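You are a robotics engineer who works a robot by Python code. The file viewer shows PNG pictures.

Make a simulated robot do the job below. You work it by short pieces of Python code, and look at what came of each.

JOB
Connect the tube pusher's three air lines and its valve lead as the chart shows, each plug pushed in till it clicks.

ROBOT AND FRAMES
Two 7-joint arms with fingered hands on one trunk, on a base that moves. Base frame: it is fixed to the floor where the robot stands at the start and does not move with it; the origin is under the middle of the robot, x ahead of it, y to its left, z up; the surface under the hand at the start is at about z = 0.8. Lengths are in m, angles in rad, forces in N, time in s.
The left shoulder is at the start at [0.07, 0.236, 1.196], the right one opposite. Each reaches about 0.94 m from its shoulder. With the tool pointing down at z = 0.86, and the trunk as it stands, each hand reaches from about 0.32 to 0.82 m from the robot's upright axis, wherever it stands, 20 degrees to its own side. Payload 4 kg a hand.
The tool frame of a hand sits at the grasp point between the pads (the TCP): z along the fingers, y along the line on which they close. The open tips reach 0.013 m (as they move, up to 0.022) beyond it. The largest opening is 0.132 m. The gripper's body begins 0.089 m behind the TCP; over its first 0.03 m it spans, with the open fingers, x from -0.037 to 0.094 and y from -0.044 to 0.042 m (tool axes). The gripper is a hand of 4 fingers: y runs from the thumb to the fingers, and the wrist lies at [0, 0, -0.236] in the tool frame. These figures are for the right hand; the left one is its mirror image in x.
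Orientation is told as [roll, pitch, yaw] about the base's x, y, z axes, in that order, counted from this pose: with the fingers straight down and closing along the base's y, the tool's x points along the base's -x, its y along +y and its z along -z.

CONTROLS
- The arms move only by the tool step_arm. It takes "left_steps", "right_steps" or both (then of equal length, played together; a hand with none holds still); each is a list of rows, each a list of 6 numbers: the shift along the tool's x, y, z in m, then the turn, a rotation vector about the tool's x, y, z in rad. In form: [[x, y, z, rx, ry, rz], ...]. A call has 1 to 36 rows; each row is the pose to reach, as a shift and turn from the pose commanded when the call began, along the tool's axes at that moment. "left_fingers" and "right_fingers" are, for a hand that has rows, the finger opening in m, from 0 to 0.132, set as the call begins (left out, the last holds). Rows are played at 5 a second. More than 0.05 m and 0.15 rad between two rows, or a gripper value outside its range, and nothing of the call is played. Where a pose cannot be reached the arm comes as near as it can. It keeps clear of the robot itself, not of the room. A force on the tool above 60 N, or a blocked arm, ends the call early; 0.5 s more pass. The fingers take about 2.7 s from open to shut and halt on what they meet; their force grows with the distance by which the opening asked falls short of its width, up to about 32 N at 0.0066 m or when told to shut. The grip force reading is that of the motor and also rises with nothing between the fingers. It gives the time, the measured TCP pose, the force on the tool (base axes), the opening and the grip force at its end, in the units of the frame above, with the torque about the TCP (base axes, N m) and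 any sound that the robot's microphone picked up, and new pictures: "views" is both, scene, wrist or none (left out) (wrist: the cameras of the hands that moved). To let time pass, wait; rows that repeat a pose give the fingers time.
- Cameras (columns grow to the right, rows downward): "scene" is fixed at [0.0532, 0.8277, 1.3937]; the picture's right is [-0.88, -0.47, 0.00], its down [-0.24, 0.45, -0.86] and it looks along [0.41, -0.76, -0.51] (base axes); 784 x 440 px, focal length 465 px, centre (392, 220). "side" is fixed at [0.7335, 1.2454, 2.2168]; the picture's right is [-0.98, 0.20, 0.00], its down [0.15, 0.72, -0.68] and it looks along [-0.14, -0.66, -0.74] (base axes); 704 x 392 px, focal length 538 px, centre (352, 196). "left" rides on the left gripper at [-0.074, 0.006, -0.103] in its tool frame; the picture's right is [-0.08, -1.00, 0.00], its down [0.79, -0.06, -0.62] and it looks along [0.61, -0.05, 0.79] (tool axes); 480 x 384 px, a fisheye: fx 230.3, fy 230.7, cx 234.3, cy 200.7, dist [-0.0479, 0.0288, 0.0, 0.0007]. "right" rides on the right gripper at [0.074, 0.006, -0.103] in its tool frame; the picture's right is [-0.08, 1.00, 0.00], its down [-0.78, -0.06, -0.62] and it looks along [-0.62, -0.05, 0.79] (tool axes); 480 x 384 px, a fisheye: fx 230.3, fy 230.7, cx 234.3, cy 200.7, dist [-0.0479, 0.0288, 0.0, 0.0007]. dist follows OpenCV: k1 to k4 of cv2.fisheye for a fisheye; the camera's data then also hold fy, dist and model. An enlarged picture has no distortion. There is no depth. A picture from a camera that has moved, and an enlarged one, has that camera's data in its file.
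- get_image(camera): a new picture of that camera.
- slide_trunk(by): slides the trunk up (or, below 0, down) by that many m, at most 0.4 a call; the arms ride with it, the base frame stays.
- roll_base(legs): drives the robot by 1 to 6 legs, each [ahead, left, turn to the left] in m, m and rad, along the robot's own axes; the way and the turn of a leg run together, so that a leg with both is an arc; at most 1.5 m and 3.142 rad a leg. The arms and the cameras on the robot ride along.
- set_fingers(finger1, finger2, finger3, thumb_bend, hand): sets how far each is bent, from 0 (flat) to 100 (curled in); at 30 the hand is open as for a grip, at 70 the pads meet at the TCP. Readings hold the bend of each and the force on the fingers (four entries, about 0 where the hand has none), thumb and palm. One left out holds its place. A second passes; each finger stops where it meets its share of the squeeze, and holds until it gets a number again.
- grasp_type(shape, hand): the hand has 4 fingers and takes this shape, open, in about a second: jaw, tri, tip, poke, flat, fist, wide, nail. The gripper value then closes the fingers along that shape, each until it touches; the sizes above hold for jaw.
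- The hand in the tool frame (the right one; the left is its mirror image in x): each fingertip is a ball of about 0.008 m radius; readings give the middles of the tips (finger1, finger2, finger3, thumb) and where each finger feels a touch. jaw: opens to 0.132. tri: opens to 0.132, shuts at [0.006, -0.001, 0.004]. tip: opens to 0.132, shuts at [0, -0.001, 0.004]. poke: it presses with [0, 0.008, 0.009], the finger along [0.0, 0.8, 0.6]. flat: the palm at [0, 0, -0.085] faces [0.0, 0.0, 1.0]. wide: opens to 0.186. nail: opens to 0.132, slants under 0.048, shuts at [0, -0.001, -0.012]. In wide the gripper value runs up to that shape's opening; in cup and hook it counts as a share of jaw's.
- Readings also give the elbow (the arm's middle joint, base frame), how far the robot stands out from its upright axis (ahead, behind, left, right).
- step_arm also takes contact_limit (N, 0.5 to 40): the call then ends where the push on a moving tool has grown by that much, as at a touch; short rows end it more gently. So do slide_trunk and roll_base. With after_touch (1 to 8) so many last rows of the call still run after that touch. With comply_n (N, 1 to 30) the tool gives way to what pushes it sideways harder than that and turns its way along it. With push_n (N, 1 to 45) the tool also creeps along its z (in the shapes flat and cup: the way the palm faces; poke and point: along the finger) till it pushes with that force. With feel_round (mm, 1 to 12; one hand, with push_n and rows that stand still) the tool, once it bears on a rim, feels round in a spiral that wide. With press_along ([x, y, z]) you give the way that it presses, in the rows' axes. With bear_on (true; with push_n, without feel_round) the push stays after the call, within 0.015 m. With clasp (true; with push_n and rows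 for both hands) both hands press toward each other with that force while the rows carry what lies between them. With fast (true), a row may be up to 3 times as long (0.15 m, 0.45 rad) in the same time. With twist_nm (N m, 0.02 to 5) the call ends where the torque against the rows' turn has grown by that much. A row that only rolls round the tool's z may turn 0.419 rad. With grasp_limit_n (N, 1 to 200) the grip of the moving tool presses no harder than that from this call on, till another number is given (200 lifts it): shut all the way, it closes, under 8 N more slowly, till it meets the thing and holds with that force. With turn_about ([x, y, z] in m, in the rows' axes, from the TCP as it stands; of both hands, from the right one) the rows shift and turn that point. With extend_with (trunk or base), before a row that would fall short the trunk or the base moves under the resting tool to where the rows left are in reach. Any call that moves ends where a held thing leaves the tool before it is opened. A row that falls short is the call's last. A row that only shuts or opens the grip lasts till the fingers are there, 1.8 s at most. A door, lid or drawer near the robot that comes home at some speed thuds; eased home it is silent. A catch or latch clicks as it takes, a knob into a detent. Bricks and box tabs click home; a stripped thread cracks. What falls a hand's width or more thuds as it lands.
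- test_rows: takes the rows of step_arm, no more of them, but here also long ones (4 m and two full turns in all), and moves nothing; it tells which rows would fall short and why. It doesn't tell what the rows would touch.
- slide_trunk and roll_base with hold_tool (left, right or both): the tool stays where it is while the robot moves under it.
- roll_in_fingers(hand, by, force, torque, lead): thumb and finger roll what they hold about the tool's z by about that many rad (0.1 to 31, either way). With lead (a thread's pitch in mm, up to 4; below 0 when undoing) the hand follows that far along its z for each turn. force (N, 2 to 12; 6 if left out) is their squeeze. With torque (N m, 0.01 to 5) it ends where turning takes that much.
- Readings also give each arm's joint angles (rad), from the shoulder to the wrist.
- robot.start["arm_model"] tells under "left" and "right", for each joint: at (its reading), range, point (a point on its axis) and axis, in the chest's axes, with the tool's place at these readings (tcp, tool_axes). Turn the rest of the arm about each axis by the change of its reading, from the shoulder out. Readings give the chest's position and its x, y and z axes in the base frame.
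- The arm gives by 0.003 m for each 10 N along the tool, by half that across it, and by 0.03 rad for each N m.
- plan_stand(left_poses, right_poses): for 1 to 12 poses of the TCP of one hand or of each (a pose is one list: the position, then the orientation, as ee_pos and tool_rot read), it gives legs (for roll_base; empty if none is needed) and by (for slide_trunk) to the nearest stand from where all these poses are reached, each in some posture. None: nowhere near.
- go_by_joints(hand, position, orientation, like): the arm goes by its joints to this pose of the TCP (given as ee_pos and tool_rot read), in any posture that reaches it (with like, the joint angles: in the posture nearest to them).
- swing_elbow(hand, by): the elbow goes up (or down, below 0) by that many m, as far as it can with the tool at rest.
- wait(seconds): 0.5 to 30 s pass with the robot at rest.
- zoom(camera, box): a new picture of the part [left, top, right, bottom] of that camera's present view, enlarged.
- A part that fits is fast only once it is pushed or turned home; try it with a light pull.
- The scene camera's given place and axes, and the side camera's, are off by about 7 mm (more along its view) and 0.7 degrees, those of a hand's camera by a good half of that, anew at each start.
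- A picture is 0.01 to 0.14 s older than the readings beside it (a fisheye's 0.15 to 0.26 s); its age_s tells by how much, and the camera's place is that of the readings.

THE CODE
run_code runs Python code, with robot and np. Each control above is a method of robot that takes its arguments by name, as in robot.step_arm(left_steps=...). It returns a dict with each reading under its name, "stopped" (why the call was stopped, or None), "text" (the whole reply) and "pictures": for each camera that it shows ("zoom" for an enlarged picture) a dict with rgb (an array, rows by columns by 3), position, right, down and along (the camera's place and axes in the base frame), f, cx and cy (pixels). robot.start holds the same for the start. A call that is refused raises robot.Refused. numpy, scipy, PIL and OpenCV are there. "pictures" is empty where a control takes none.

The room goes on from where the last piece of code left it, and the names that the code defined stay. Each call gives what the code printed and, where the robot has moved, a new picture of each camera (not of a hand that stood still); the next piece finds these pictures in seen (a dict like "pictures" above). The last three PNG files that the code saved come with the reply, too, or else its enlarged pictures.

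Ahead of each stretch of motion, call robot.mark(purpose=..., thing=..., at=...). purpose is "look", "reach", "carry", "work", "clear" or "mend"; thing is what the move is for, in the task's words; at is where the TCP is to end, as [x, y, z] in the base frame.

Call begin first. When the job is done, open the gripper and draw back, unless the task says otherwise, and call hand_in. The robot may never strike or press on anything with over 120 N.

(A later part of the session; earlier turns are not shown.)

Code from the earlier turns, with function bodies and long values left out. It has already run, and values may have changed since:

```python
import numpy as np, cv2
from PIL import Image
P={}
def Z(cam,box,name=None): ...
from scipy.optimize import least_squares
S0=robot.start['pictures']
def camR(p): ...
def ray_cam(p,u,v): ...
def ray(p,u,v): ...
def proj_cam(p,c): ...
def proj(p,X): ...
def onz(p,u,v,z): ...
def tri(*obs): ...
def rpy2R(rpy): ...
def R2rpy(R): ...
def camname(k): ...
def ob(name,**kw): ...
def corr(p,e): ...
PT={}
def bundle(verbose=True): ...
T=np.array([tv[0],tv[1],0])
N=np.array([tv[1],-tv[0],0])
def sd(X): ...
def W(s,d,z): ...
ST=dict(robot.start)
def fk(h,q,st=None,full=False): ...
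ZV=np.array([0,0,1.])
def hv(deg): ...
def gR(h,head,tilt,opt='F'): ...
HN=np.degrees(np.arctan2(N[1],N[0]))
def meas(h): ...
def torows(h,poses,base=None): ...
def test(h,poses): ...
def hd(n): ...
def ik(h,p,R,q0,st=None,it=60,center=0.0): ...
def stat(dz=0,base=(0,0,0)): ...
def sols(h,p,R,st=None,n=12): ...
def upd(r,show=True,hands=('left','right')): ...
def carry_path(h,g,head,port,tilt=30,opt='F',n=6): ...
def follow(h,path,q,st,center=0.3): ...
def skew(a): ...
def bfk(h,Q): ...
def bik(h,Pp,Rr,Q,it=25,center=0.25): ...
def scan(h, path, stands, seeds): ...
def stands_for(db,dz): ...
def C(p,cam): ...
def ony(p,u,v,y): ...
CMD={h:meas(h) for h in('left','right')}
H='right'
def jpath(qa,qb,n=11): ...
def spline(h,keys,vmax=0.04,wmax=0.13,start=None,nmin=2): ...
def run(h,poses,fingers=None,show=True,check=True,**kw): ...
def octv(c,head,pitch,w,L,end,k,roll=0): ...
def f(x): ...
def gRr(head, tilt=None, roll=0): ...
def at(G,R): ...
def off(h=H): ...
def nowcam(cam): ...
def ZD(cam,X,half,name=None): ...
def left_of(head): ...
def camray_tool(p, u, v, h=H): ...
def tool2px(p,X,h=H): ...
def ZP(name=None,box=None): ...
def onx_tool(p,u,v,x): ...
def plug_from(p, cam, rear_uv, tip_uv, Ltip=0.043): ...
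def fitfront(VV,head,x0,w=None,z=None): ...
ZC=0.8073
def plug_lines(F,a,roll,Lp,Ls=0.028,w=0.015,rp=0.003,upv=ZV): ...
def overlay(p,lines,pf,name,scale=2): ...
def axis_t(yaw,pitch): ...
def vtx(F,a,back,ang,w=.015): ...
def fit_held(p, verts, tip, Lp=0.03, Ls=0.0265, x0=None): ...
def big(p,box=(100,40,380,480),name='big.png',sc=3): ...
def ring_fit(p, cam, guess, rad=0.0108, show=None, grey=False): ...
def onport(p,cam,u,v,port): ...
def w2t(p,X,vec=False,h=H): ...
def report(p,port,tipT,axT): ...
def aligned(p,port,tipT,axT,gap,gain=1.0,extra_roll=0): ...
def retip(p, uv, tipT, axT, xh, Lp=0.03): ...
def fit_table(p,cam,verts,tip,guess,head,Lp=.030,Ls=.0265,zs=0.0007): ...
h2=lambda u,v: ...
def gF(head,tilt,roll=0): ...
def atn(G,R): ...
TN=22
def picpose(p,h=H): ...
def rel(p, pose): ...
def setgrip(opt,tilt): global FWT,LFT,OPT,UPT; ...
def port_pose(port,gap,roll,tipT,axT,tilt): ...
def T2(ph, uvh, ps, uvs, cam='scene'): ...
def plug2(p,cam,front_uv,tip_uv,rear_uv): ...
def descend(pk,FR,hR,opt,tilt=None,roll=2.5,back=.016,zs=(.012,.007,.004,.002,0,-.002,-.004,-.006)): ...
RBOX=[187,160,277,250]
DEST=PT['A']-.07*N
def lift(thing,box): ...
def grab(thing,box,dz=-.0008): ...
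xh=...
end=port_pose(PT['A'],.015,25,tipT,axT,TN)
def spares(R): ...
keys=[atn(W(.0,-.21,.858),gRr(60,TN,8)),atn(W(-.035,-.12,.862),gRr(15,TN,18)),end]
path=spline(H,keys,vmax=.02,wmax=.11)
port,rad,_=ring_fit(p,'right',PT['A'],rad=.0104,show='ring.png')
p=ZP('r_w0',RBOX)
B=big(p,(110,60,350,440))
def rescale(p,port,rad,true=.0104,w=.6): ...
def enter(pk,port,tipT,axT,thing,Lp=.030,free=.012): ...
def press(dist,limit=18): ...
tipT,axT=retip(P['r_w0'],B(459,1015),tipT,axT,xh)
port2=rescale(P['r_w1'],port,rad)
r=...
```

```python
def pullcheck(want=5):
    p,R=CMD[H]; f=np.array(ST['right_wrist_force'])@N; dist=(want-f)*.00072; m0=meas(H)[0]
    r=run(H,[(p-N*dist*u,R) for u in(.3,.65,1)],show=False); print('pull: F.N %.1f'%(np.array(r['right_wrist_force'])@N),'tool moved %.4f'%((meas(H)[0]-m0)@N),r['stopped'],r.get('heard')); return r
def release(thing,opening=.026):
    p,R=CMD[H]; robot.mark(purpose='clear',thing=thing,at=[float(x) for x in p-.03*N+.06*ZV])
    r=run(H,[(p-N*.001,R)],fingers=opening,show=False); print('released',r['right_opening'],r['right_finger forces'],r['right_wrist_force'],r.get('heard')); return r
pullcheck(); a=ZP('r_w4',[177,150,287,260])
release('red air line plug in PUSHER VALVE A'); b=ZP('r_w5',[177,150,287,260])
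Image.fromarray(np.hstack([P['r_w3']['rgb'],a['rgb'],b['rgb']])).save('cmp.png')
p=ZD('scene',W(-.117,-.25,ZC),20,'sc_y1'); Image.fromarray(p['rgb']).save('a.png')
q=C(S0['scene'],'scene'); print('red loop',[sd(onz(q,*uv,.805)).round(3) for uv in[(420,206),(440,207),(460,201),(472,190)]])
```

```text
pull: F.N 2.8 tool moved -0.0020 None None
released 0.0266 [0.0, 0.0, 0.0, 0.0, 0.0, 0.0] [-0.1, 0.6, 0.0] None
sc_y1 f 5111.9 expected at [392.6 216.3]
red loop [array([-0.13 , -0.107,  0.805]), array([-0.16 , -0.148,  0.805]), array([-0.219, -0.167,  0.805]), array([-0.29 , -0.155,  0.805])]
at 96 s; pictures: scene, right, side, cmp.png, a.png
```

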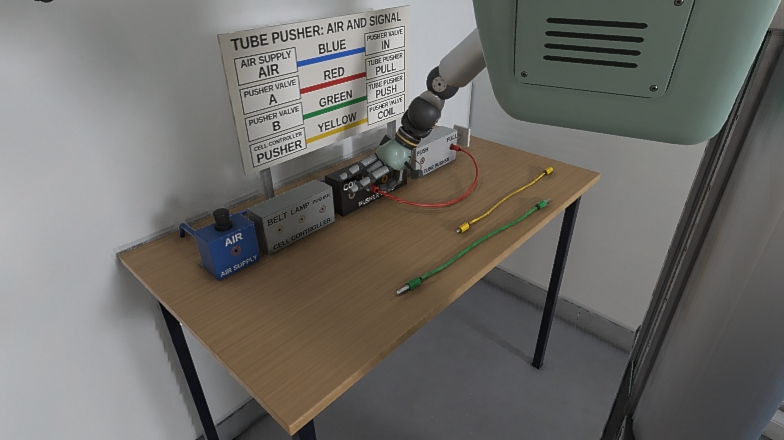

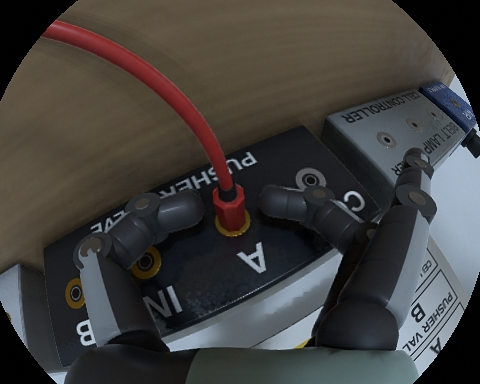

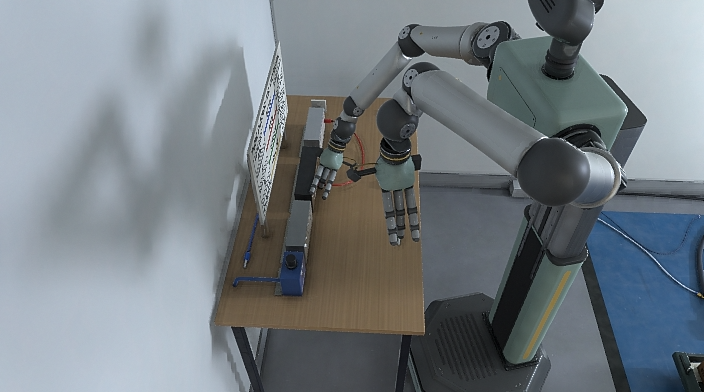

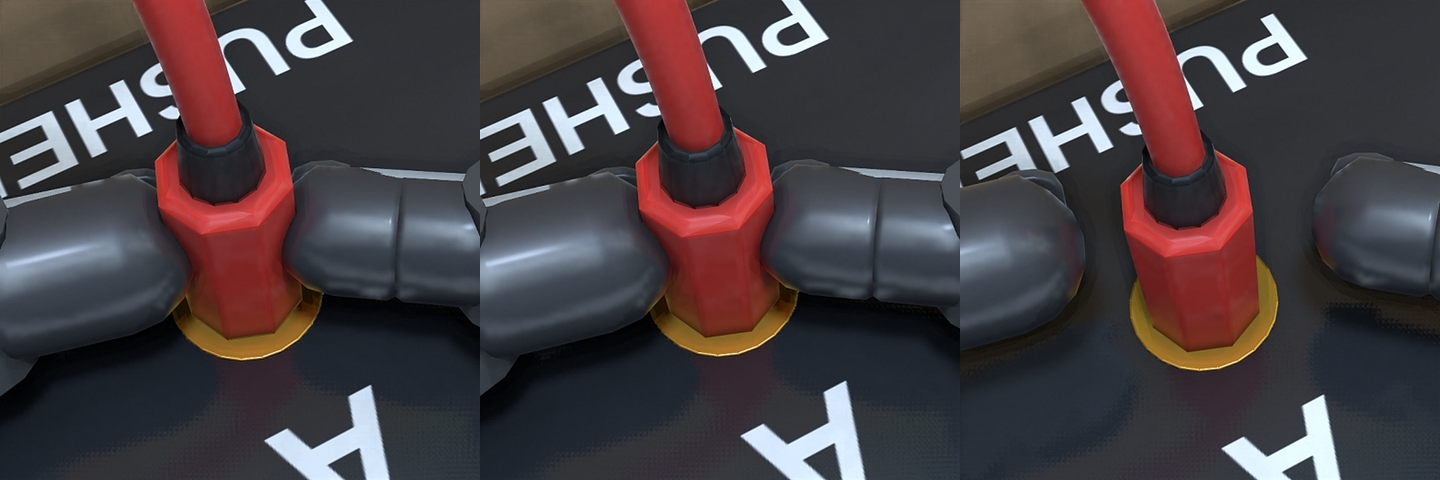

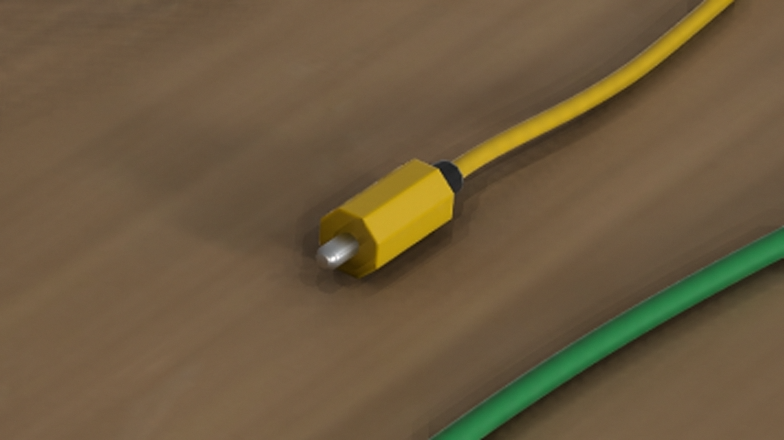

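```python
FR,hR=plug2(P['sc_y1'],'scene',(348,242),(325,257),(455,174))
G=FR-.016*hv(hR); G[2]=.811; Rg=gRr(hR,TN,2.5)
p,R=CMD[H]
upd_=np.array([0,0,1.])*np.cos(np.radians(20))-T*np.sin(np.radians(20))
keys=[(p+.028*upd_-.008*N,R),atn(W(-.09,-.13,.90),gRr(20,TN,12)),atn(W(-.11,-.22,.87),gRr(58,TN,4)),atn(G+[0,0,.022],Rg)]
path=spline(H,keys,vmax=.03,wmax=.12); print(len(path))
end=(W(.091,-.045,.854),gRr(HN,TN,25))
t=test(H,path+[atn(G,Rg),atn(G+[0,0,.04],Rg),atn(W(.06,-.2,.86),gRr(45,TN,12)),atn(*end),atn(end[0]+.045*N,end[1])])
if 'every row' in t['text']:
    robot.mark(purpose='reach',thing='yellow valve lead, first plug',at=[float(x) for x in atn(G,Rg)[0]])
    r=run(H,path,fingers=0.026)
    p=ZD('right',G,42,'r_y1'); B=big(p,(120,60,360,440))
```

```text
front [-0.1024 -0.249   0.8073] head 73.6 pin 0.0080 back 0.0375
15
right every row is in reach
right fingertips at the last pose, as now bent (base frame): [[0.638, 0.176, 0.892], [0.639, 0.096, 0.864], [0.677, 0.158, 0.907], [0.628, 0.057, 0.846]]
t 99.0 stopped: None
right pos [0.3381, -0.0572, 0.8199] sd [-0.1132 -0.253   0.8199] rot [0.043, -0.394, 1.267] F [0.1, -0.4, -0.1] M [-0.02, 0.0, 0.01] open 0.0267 grip 0.0
   q [0.846, 1.342, -1.941, 1.628, -0.342, 0.164, -1.079] ff [0.0, 0.0, 0.1, 0.0, 0.0, 0.1]
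   tips [[0.0224, 0.1024, -0.0131], [0.0001, 0.0207, -0.0115], [-0.0234, 0.1036, -0.0122], [0.0003, -0.0235, -0.0127]] ["right joints allow a turn about the tool's z of: [4.189, -1.92]"]
   err [-1.5563  1.0805 -2.0498] [ 0.0088 -0.0067 -0.002 ]
r_y1 f 1248.3 expected at [231.4 252.7]
at 99 s; pictures: scene, right, side, big.png
```

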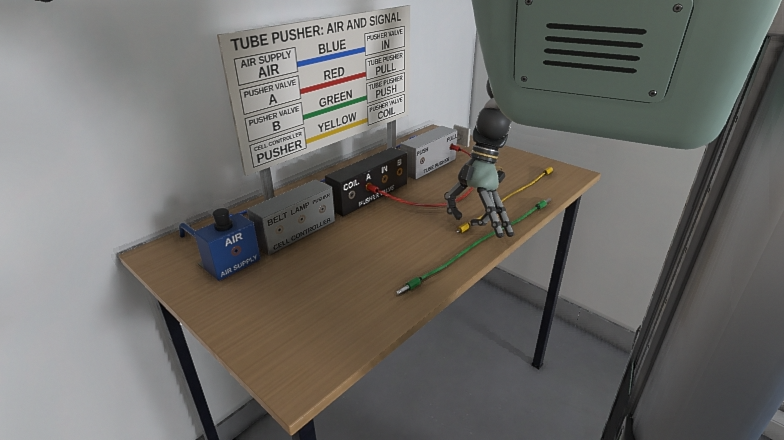

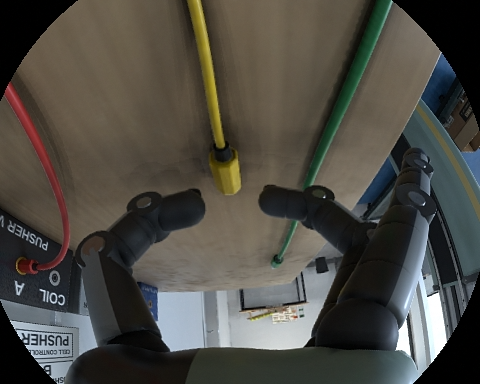

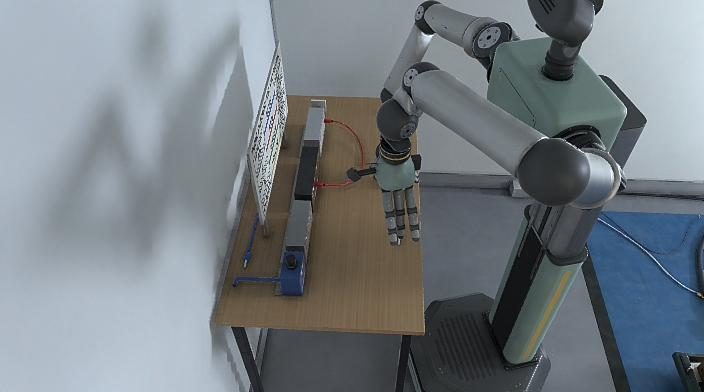

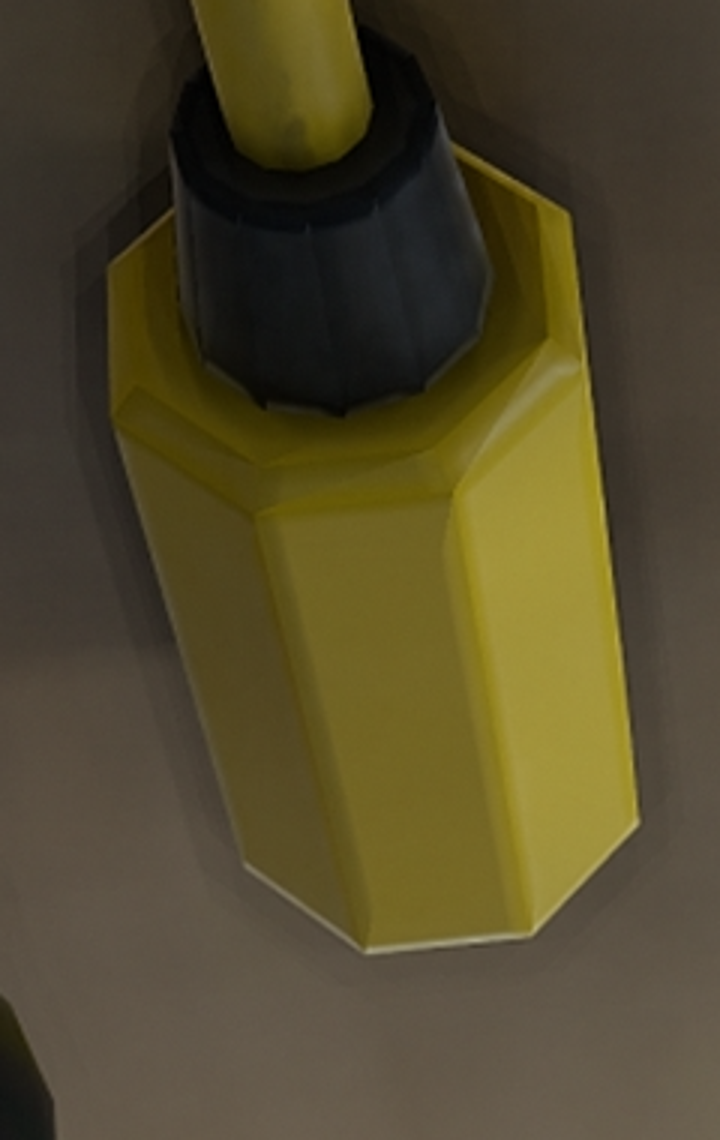

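```python
def RV(f,r,lo=None):
    v=[(0,k,B(*u)) for k,u in zip((-2,-1,0,1),f) if u]+[(1,k,B(*u)) for k,u in zip((-2,-1,0,1),r) if u]
    if lo: v+=[(1,k,B(*u)) for k,u in zip((-3,2),lo) if u]
    return v
def RVh(f,r,lo=None): return [(b,22.5+45*k,uv) for b,k,uv in RV(f,r,lo)]
FR,hR=fit_table(P['r_y1'],'right',RV([(244,866),(365,953),(533,937),(640,824)],[(114,424),(257,516),(453,492),(584,366)],[(107,267),(570,212)]),None,FR,hR)
r=descend('r_y1',FR,hR,'R')
tz=[(meas(H)[0]+meas(H)[1]@np.array(t))[2] for t in ST['right_fingertips']]
DEST=PT['PUSHER']-.045*N
if r['stopped'] and max(tz[1],tz[3])<.8135:
    p=grab('yellow valve lead plug to CELL CONTROLLER PUSHER',RBOX)
else: p=ZP('r_held',RBOX)
B=big(p,(110,60,350,420))
```

```text
front [ 0.3433 -0.0459  0.8076] [-0.101  -0.2509  0.8076] head 74.7 roll 0.2 res [-0.3 -0.1  0.1  0.  -0.1 -0.8  0.3 -0.9 -1.1 -0.9 -0.7  0.4  0.8  0.7  0.8 -0.1  0.   0.8  0.2  0.7  0.5  0. ]
shift mm [  1.2069   0.4229 -19.1279]
t 101.3 stopped: stopped in row 8 (right hand): the force on the tool changed by as much as was asked; the commanded pose now lies on the row's line, as far along as the tool got
right pos [0.3415, -0.0549, 0.799] sd [-0.1101 -0.2503  0.799 ] rot [0.045, -0.373, 1.287] F [0.2, 0.3, 2.4] M [0.01, 0.0, 0.0] open 0.0266 grip 0.1
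   q [0.82, 1.279, -1.941, 1.564, -0.333, 0.161, -1.087] ff [0.4, 0.1, 0.0, 0.0, 1.9, 0.0]
   tips [[0.0229, 0.1042, -0.013], [0.0001, 0.0207, -0.0115], [-0.0234, 0.1036, -0.0122], [0.0004, -0.0217, -0.0129]] ["right joints allow a turn about the tool's z of: [4.189, -2.094]", "stopped in row 8 (right hand): the force on the tool changed by as much as was asked; the commanded pose now lies on the row's line, as far along as the tool got"]
   err [0.6368 2.9576 2.1781] [ 0.0019 -0.004  -0.0035]
touch [[0.0262, 0.1033, -0.0063], None, None, [0.0061, -0.0207, -0.0039]]
tip z [np.float64(0.8071), np.float64(0.8105), np.float64(0.8232), np.float64(0.8099)]
t 102.6 stopped: None
right pos [0.3389, -0.0569, 0.7991] sd [-0.1127 -0.2523  0.7991] rot [0.051, -0.374, 1.284] F [-0.1, 0.1, 1.7] M [0.04, 0.27, 0.03] open 0.012 grip 6.4
   q [0.819, 1.278, -1.941, 1.56, -0.337, 0.162, -1.086] ff [2.8, 4.0, 0.0, 0.1, 4.3, 0.1]
   tips [[0.023, 0.1021, -0.0121], [0.0001, 0.011, -0.012], [-0.0232, 0.0989, -0.0092], [0.0, -0.0166, -0.0134]] ["right joints allow a turn about the tool's z of: [4.189, -2.094]"]
   err [-2.6 -2.   0.9] [ 0.0025  0.0051 -0.0008]
touch [[0.0246, 0.102, -0.0061], [0.0, 0.0057, -0.0119], None, [-0.0003, -0.0094, -0.0136]]
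t 103.7 stopped: None
right pos [0.3398, -0.0566, 0.8174] sd [-0.1122 -0.2515  0.8174] rot [0.044, -0.375, 1.286] F [0.0, 0.2, -0.4] M [-0.01, 0.01, 0.02] open 0.0091 grip 14.6
   q [0.846, 1.326, -1.927, 1.623, -0.374, 0.145, -1.091] ff [0.1, 14.9, 0.0, 0.0, 15.8, 0.1]
   tips [[0.0226, 0.0861, 0.0], [0.0004, 0.0119, -0.011], [-0.0231, 0.0824, 0.0025], [-0.0003, -0.0153, -0.0134]] ["right joints allow a turn about the tool's z of: [4.189, -1.92]"]
   err [-1.7 -1.7 -0.8] [ 0.0017 -0.0015 -0.0014]
t 104.7 stopped: None
right pos [0.3398, -0.0568, 0.817] sd [-0.1124 -0.2515  0.817 ] rot [0.044, -0.375, 1.286] F [-0.4, -0.5, 0.0] M [-0.04, -0.01, -0.01] open 0.106 grip 13.1
   q [0.846, 1.326, -1.927, 1.621, -0.372, 0.147, -1.091] ff [0.1, 13.2, 0.1, 0.0, 13.7, 0.0]
[[0.0225, 0.1029, -0.0131], [0.0004, 0.0119, -0.011], [-0.0224, 0.0997, -0.0093], [-0.0001, -0.0156, -0.0131]] [0.0, 73.0, 2.0, 90.0] [None, [0.0005, 0.0062, -0.0111], None, [-0.0004, -0.0086, -0.0127]]
at 105 s; pictures: scene, right, side, big.png
```

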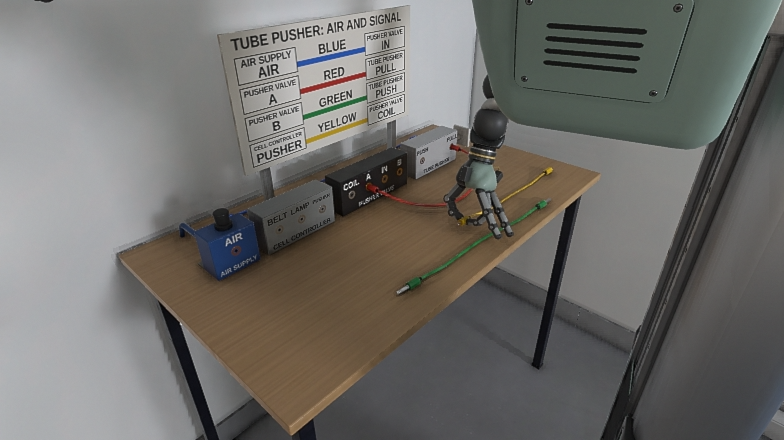

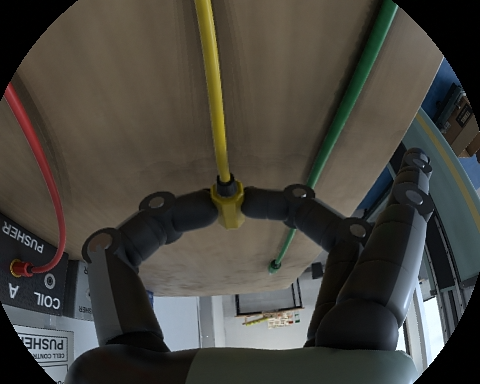

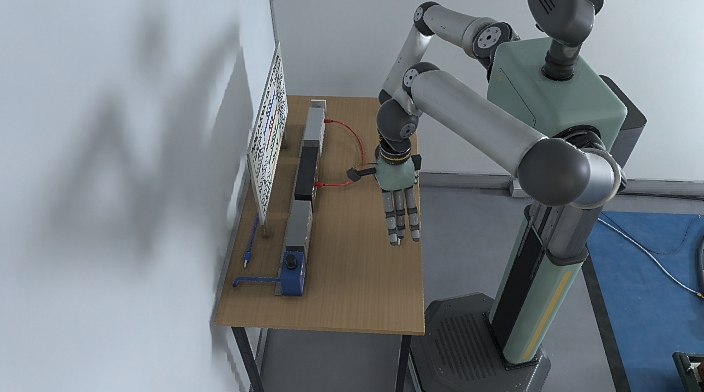

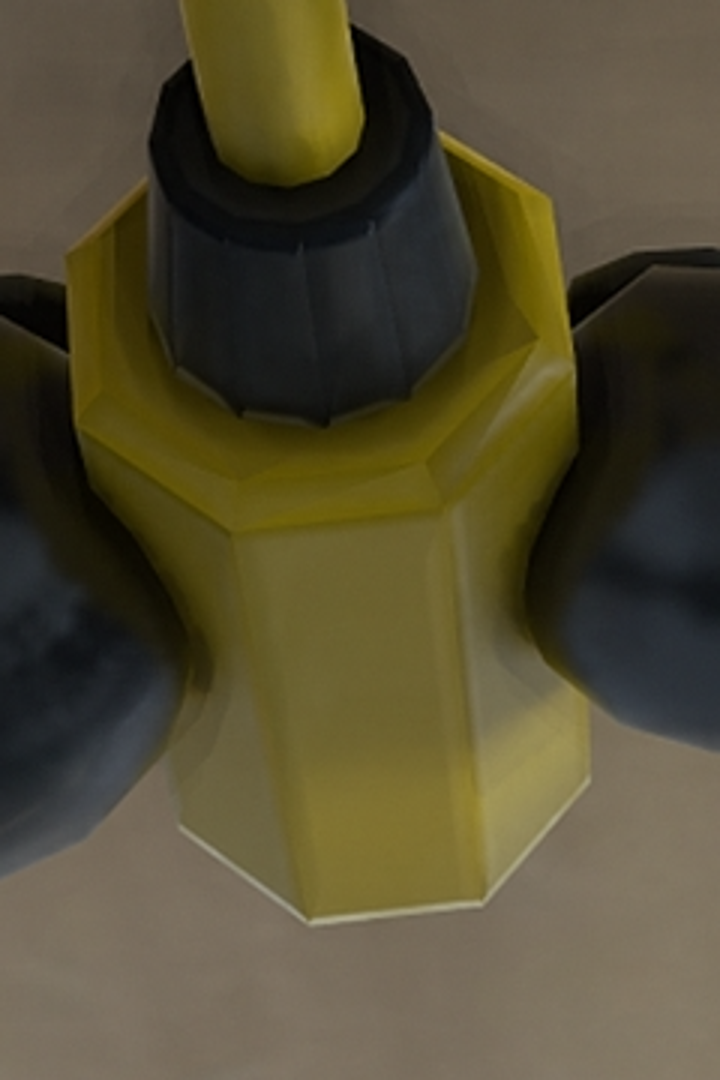

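```python
LY=.009
xh,tipT,axT=fit_held(P['r_held'],RVh([(179,827),(309,924),(484,907),(591,781)],[(77,428),(232,535),(444,513),(575,371)],[(66,256),(552,198)]),None,Lp=LY)
print(sd(PT['PUSHER']))
pt=PT['PUSHER'].copy(); pt[2]=.8507
end=port_pose(pt,.015,25,tipT,axT,TN); spares(end[1])
keys=[atn(W(-.02,-.245,.85),gRr(68,TN,5)),atn(W(.06,-.195,.858),gRr(38,TN,12)),atn(W(.09,-.10,.858),gRr(2,TN,21)),end]
path=spline(H,keys,vmax=.025,wmax=.11); print(len(path))
r=run(H,path); print(r.get('right_touch'))
p=ZP('r_y2',[187,175,277,265]); port,rad,_=ring_fit(p,'right',pt,rad=.0104,show='ring.png',grey=True); report(p,port,tipT,axT)
p=ZP('r_y3',RBOX); B=big(p,(110,60,350,440)); ZD('scene',pt-.015*N,22,'sc_y3'); Image.fromarray(P['sc_y3']['rgb']).save('a.png')
```

```text
front [-0.0148 -0.0024 -0.0055] rel pinch fwd/left/up mm [16.2 -0.9 -0.5] yaw,pitch,roll [-0.9  2.3  4.2] res [-0.4  0.2  0.   0.2 -0.  -0.8  0.5 -0.2 -0.8 -0.6 -0.1  0.1  0.2 -0.6  0.6 -0.5 -0.1  0.5  0.2  1.5]
[0.0929 0.0026 0.8491]
spares rel plug front fwd/left/up [array([-39.3,  97.2,  39.4]), array([ 4.3, 90. , 48.8])]
18
t 108.8 stopped: None
right pos [0.6033, 0.09, 0.8447] sd [ 0.097  -0.0344  0.8447] rot [0.468, -0.317, -0.397] F [0.4, -0.4, 0.5] M [-0.06, 0.02, 0.0] open 0.106 grip 12.6
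   q [0.794, 0.929, -1.527, 1.464, -0.354, -0.199, 0.557] ff [0.1, 13.0, 0.1, 0.1, 13.3, 0.0]
   tips [[0.0225, 0.1029, -0.0131], [0.0004, 0.0119, -0.011], [-0.0231, 0.103, -0.0127], [-0.0001, -0.0156, -0.0131]] ["right joints allow a turn about the tool's z of: [4.189, -4.014]"]
   err [-1.3934 -1.8631  2.267 ] [ 0.006  -0.0023  0.0017]
[None, [0.0006, 0.0046, -0.0108], None, [-0.0003, -0.0095, -0.0122]]
ring [0.0931 0.0026 0.8498] rad 0.01033 n 65 inl 63 px [254.4 290.6]
tip rel port  s -1.9  d -15.5  z 2.2 mm;  axis yaw 0.1 pitch 0.1 deg
sc_y3 f 4647.2 expected at [389.2 216.2]
at 109 s; pictures: scene, right, side, ring.png, big.png, a.png
```

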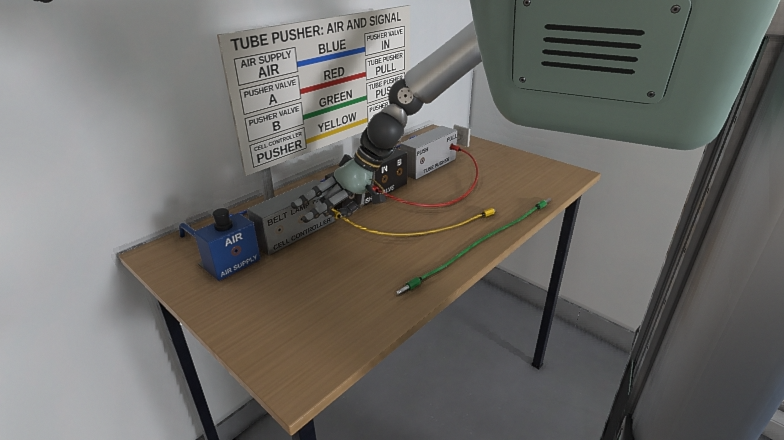

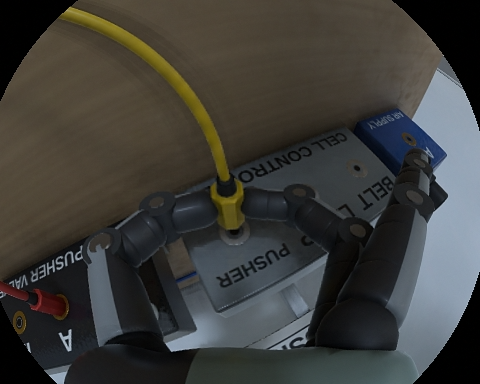

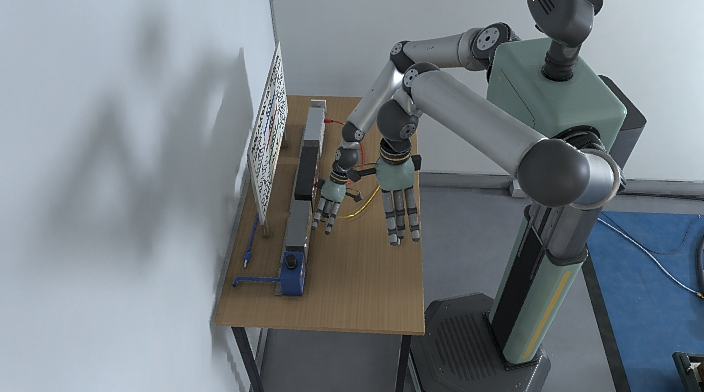

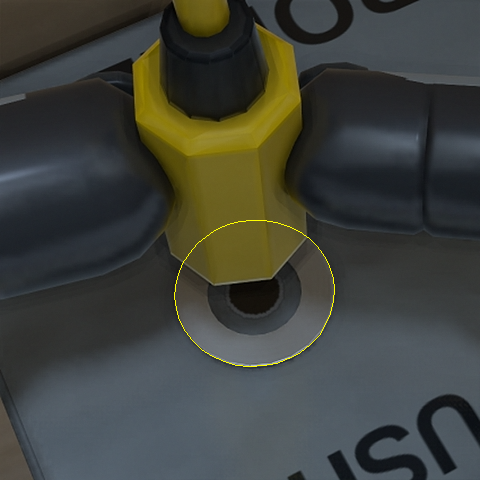

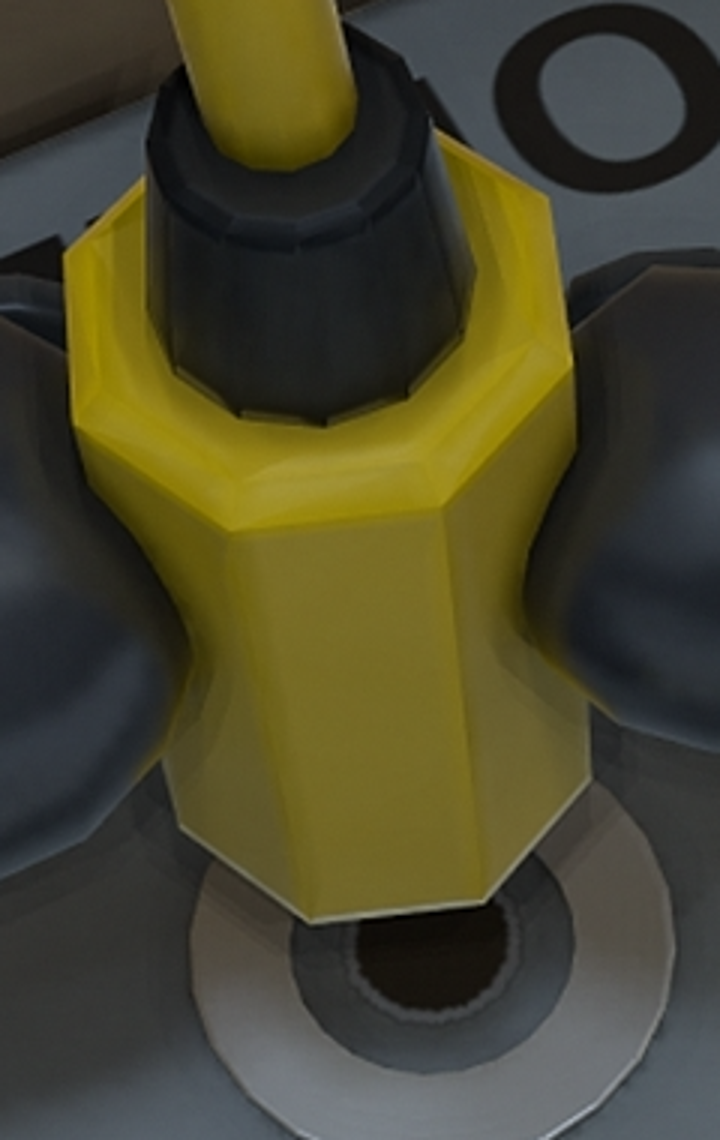

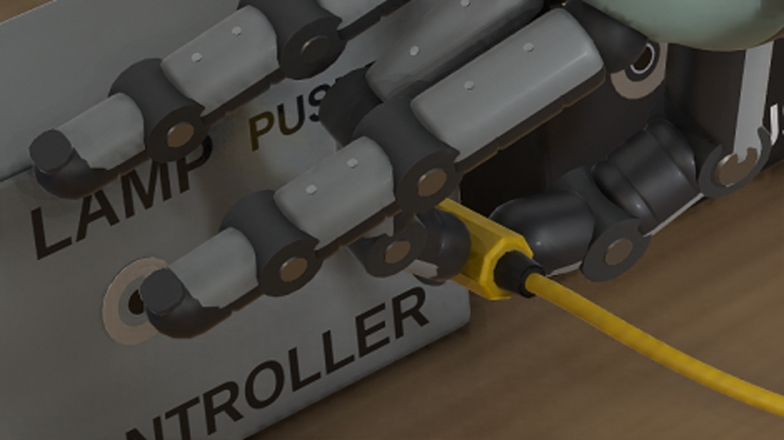

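```python
def enter(pk,port,tipT,axT,thing,Lp=.030,free=.012,extra_roll=0):
    tgt=aligned(P[pk],port,tipT,axT,.003,extra_roll=extra_roll); spares(tgt[1])
    robot.mark(purpose='work',thing=thing,at=[float(x) for x in tgt[0]+(Lp+.003)*N])
    pre=spline(H,[tgt],vmax=.005,wmax=.03)
    xs=np.linspace(0,.003+free,int(np.ceil((.003+free)/.0025))+1)[1:]
    r=run(H,pre+[(tgt[0]+N*x,tgt[1]) for x in xs],contact_limit=4.5)
    print('F.N %.1f'%(np.array(r['right_wrist_force'])@N),'depth by reading %.4f'%((meas(H)[0]-tgt[0])@N-.003)); return r
port2=rescale(P['r_y2'],port,rad)
r=enter('r_y2',port2,tipT,axT,'yellow valve lead plug into CELL CONTROLLER PUSHER',Lp=LY,free=.005,extra_roll=2)
p=ZP('r_y4',[187,175,277,265]); port,rad,_=ring_fit(p,'right',pt,rad=.0104,show='ring.png',grey=True); report(p,port,tipT,axT)
```

```text
tip rel port  s -2.0  d -16.1  z 2.4 mm;  axis yaw 0.1 pitch 0.1 deg
spares rel plug front fwd/left/up [array([-39.1,  95.8,  42.8]), array([ 4. , 89.6, 56.5])]
t 110.6 stopped: None
right pos [0.6224, 0.0887, 0.8404] sd [ 0.1007 -0.0156  0.8404] rot [0.499, -0.311, -0.407] F [-3.9, 0.9, 1.6] M [-0.05, -0.06, -0.04] open 0.106 grip 13.1
   q [0.799, 0.888, -1.513, 1.368, -0.356, -0.122, 0.545] ff [0.0, 13.5, 0.0, 0.0, 12.9, 0.0]
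   tips [[0.0225, 0.1029, -0.0131], [0.0004, 0.0119, -0.011], [-0.0225, 0.1027, -0.0128], [-0.0006, -0.0166, -0.0142]] ["right joints allow a turn about the tool's z of: [4.189, -4.014]"]
   err [-3.2586  0.0305  0.1671] [ 0.0013 -0.001   0.0022]
F.N -4.0 depth by reading 0.0018
ring [0.093  0.0026 0.8523] rad 0.01024 n 75 inl 56 px [245.7 263.5]
tip rel port  s 0.7  d 4.1  z -2.9 mm;  axis yaw 0.0 pitch -0.0 deg
at 111 s; pictures: scene, right, side, ring.png
```

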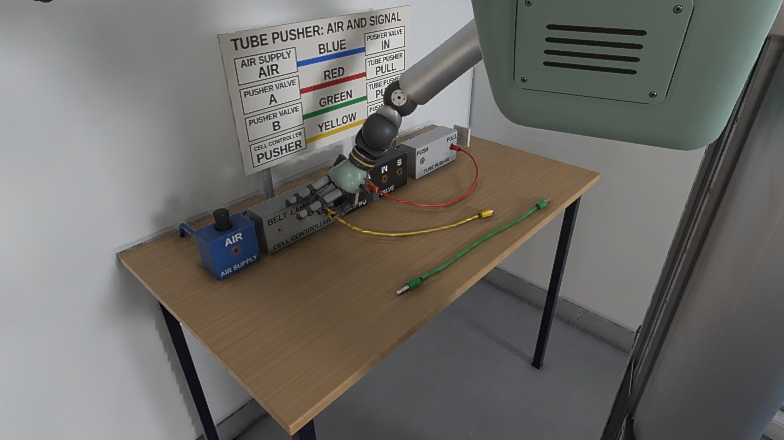

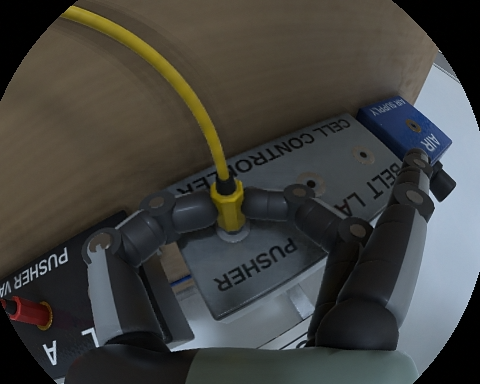

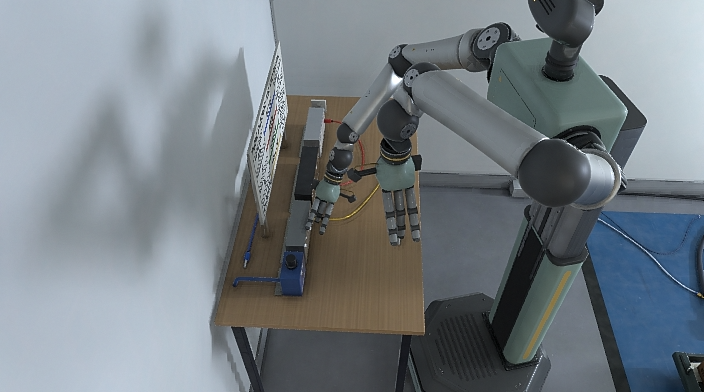

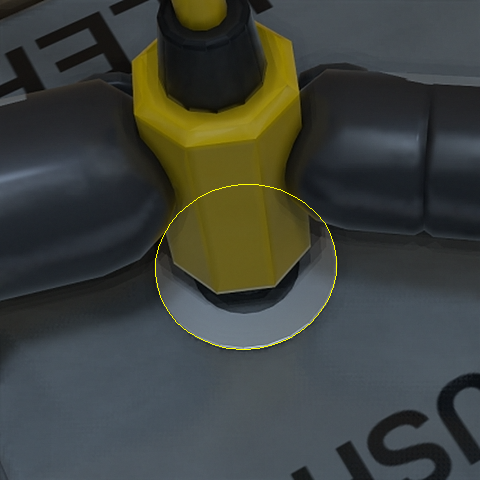

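```python
p=ZP('r_y5',RBOX); B=big(p,(110,60,350,450)); ZD('side',pt-.015*N,20,'sd_y5'); Image.fromarray(P['sd_y5']['rgb']).save('a.png');  ZD('scene',pt-.015*N,22,'sc_y5'); Image.fromarray(P['sc_y5']['rgb']).save('b.png')
```

```text
sd_y5 f 5277.4 expected at [355.5 196.5]
sc_y5 f 4647.2 expected at [389.2 216.2]
at 111 s; pictures: big.png, a.png, b.png
```

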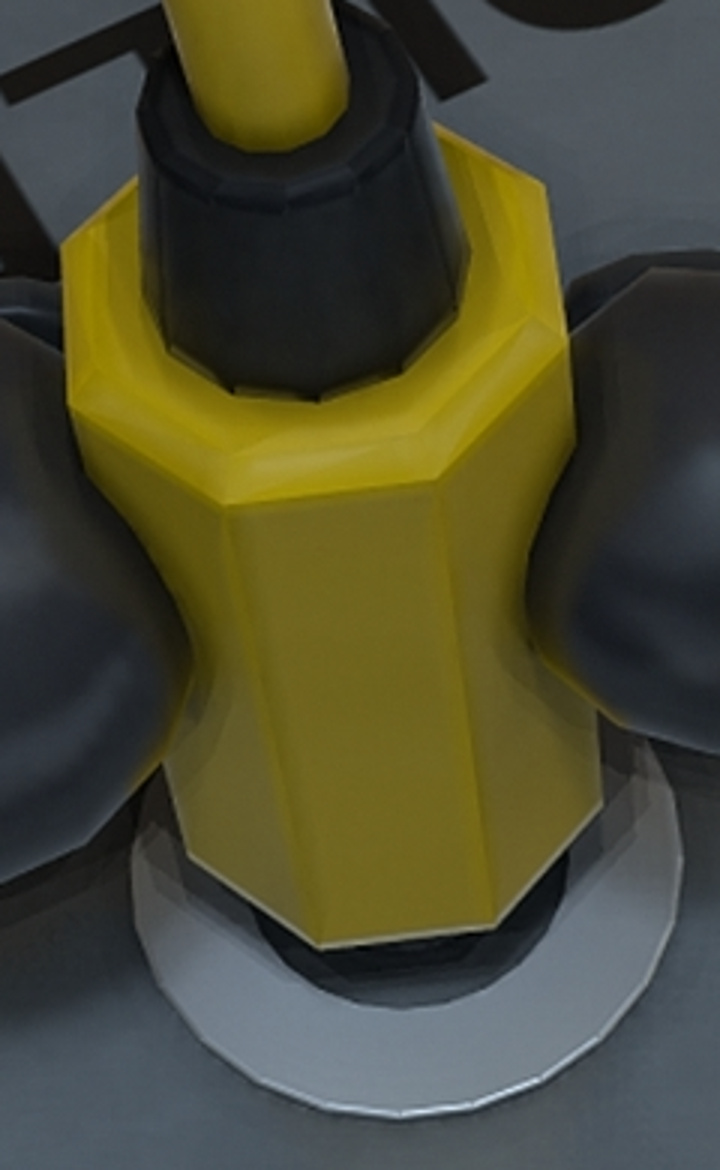

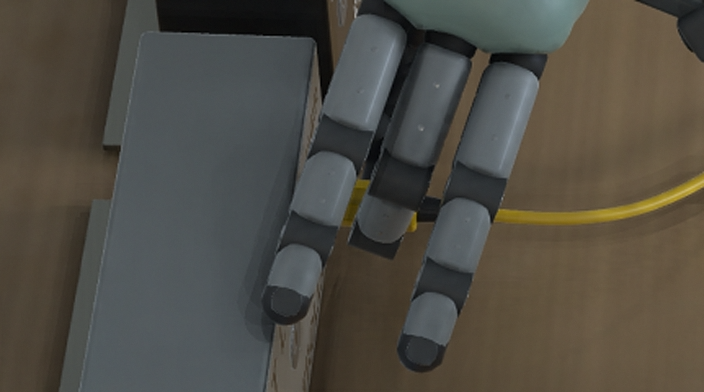

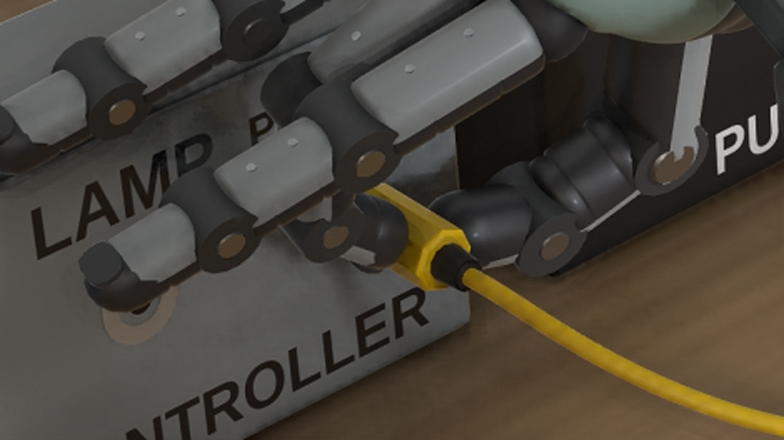

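```python
xh,tipT,axT=fit_held(P['r_y5'],RVh([(189,854),(319,947),(496,924),(602,805)],[(69,406),(225,506),(438,480),(567,340)],[(61,244),(545,183)]),None,Lp=LY)
def ring_pts(p,outer,inner,guess,ro=.0104,ri=.0061):
    q=C(p,'right'); rays=[(ray(q,*uv),r_) for uvs,r_ in((outer,ro),(inner,ri)) for uv in uvs]
    def f(x):
        return np.array([(np.linalg.norm(o+d*((x[:3]-o)@N)/(d@N)-x[:3])-(r_ if r_==ro else x[3]))*1e4 for (o,d),r_ in rays]+[(x[3]-ri)*1e3])
    s=least_squares(f,np.r_[guess,ri],x_scale=1e-3); print('ring',sd(s.x[:3]),'ri',s.x[3].round(5),s.fun.round(1)); return s.x[:3]
po=ring_pts(P['r_y5'],[B(*u) for u in[(132,880),(152,985),(195,1043),(255,1087),(325,1113),(402,1121),(480,1110),(550,1082),(612,1035),(657,975),(683,900),(678,820)]],[B(*u) for u in[(256,917),(295,968),(350,1000),(420,1008),(490,988),(545,940),(568,880)]],pt)
report(P['r_y5'],po,tipT,axT)
```

```text
front [-0.0151 -0.0021 -0.0067] rel pinch fwd/left/up mm [16.  -0.6  0.7] yaw,pitch,roll [0.4 6.3 4.6] res [-0.6  0.2  0.   0.  -0.2  0.3  0.8 -1.  -0.2 -0.4 -0.2 -0.3 -0.3 -0.6  0.8  0.5 -0.   0.7 -0.1  0.6]
ring [0.0931 0.0035 0.8519] ri 0.00603 [-0.8  1.4  1.2  0.6 -0.1 -0.6 -0.6 -0.3 -0.1  0.1  0.2 -1.2 -0.2 -1.  -0.6 -0.3  0.5  1.1  0.6 -0.1]
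tip rel port  s 0.2  d 3.0  z -0.6 mm;  axis yaw -0.8 pitch 4.1 deg
at 111 s; pictures: none, as the robot has not moved
```

```python
def press(dist,limit=18,side=np.zeros(3),step=.003):
    p,R=CMD[H]; n=int(np.ceil(dist/step)); m0=meas(H)[0]
    r=run(H,[(p+side*min(1,(i+1)/2)+N*dist*(i+1)/n,R) for i in range(n)],contact_limit=limit); print('F.N %.1f'%(np.array(r['right_wrist_force'])@N),'went %.4f'%((meas(H)[0]-m0)@N),'heard',r.get('heard')); return r
r=press(.011,12,side=.0016*ZV+.0003*T,step=.002)
p=ZP('r_y6',RBOX); B=big(p,(110,60,350,450))
```

```text
t 112.3 stopped: None
right pos [0.6299, 0.0867, 0.8417] sd [ 0.1007 -0.0079  0.8417] rot [0.496, -0.307, -0.405] F [-10.0, 1.6, 2.0] M [-0.03, -0.12, -0.07] open 0.1065 grip 14.5
   q [0.81, 0.873, -1.508, 1.337, -0.374, -0.105, 0.541] ff [0.0, 14.6, 0.0, 0.0, 14.4, 0.0]
   tips [[0.0225, 0.1029, -0.0131], [0.0005, 0.011, -0.0124], [-0.0225, 0.1027, -0.0128], [-0.0006, -0.0166, -0.0142]] ["right joints allow a turn about the tool's z of: [4.363, -4.014]", 'heard: snap']
   err [-6.4681  0.5595 -0.1329] [0.0003 0.0038 0.0033]
F.N -10.1 went 0.0078 heard snap
at 112 s; pictures: scene, right, side, big.png
```

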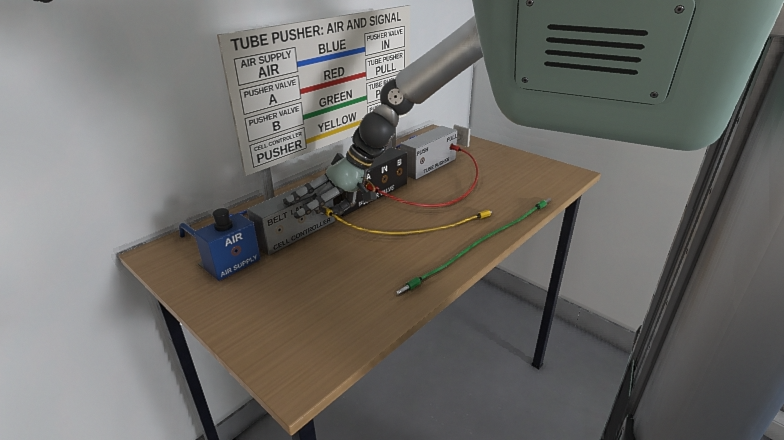

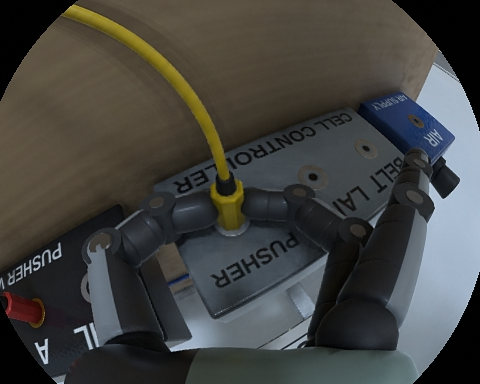

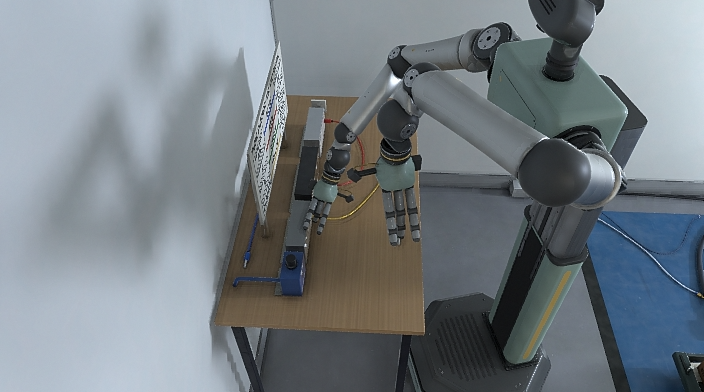

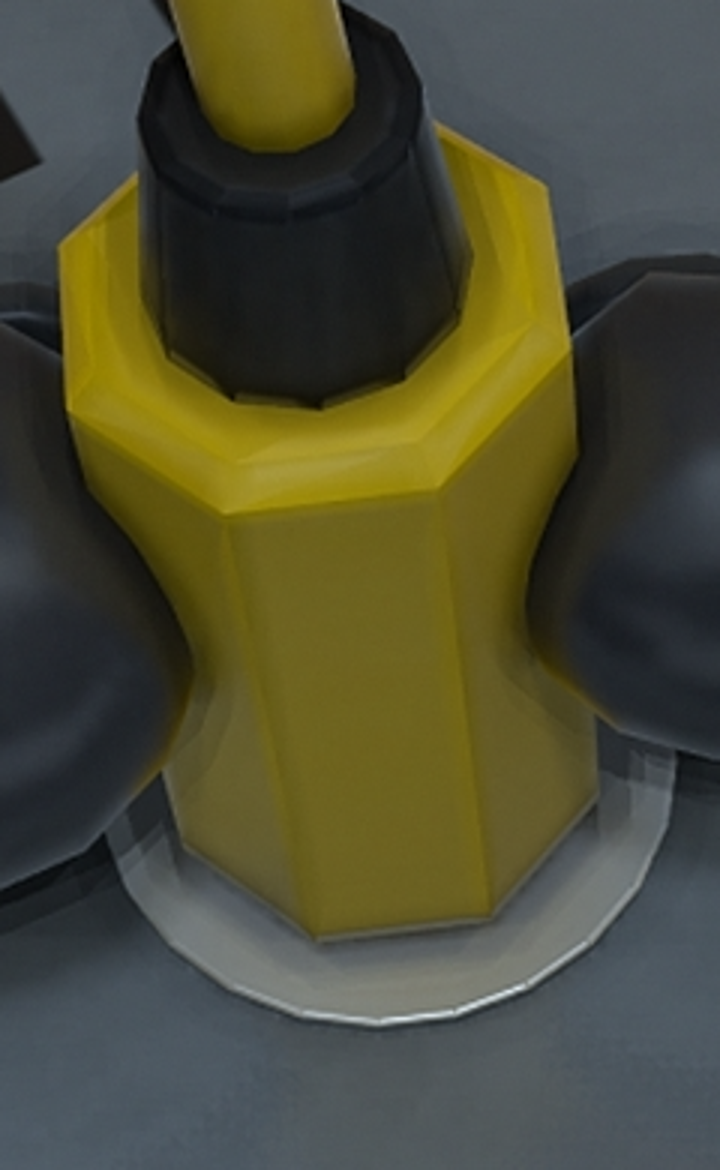

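```python
pullcheck(5); a=ZP('r_y7',[177,150,287,260])
release('yellow valve lead plug in CELL CONTROLLER PUSHER'); b=ZP('r_y8',[177,150,287,260])
Image.fromarray(np.hstack([a['rgb'],b['rgb']])).save('cmp.png')
g=onz(C(S0['scene'],'scene'),486,214,ZC); print(sd(g))
p=ZD('scene',g,24,'sc_z1'); Image.fromarray(p['rgb']).save('a.png')
p=Z('side',[300,100,440,240],'sd_z1'); Image.fromarray(p['rgb']).save('b.png')
```

```text
pull: F.N 5.7 tool moved -0.0021 None None
released 0.0262 [0.0, 0.0, 0.0, 0.0, 0.0, 0.0] [0.7, 0.3, -0.3] None
[-0.205  -0.2542  0.8073]
sc_z1 f 4236.5 expected at [392.1 220. ]
sd_z1 2.80 times; it has an f, cx and cy of its own {'position': array([0.7335, 1.2454, 2.2168]), 'right': array([-0.9792,  0.2028,  0.    ]), 'down': array([ 0.1492,  0.7201, -0.6776]), 'along': array([-0.1374, -0.6636, -0.7354]), 'f': 1507.8, 'cx': 301.6, 'cy': 268.8, 'age_s': 0.095}
at 115 s; pictures: scene, right, side, cmp.png, a.png, b.png
```

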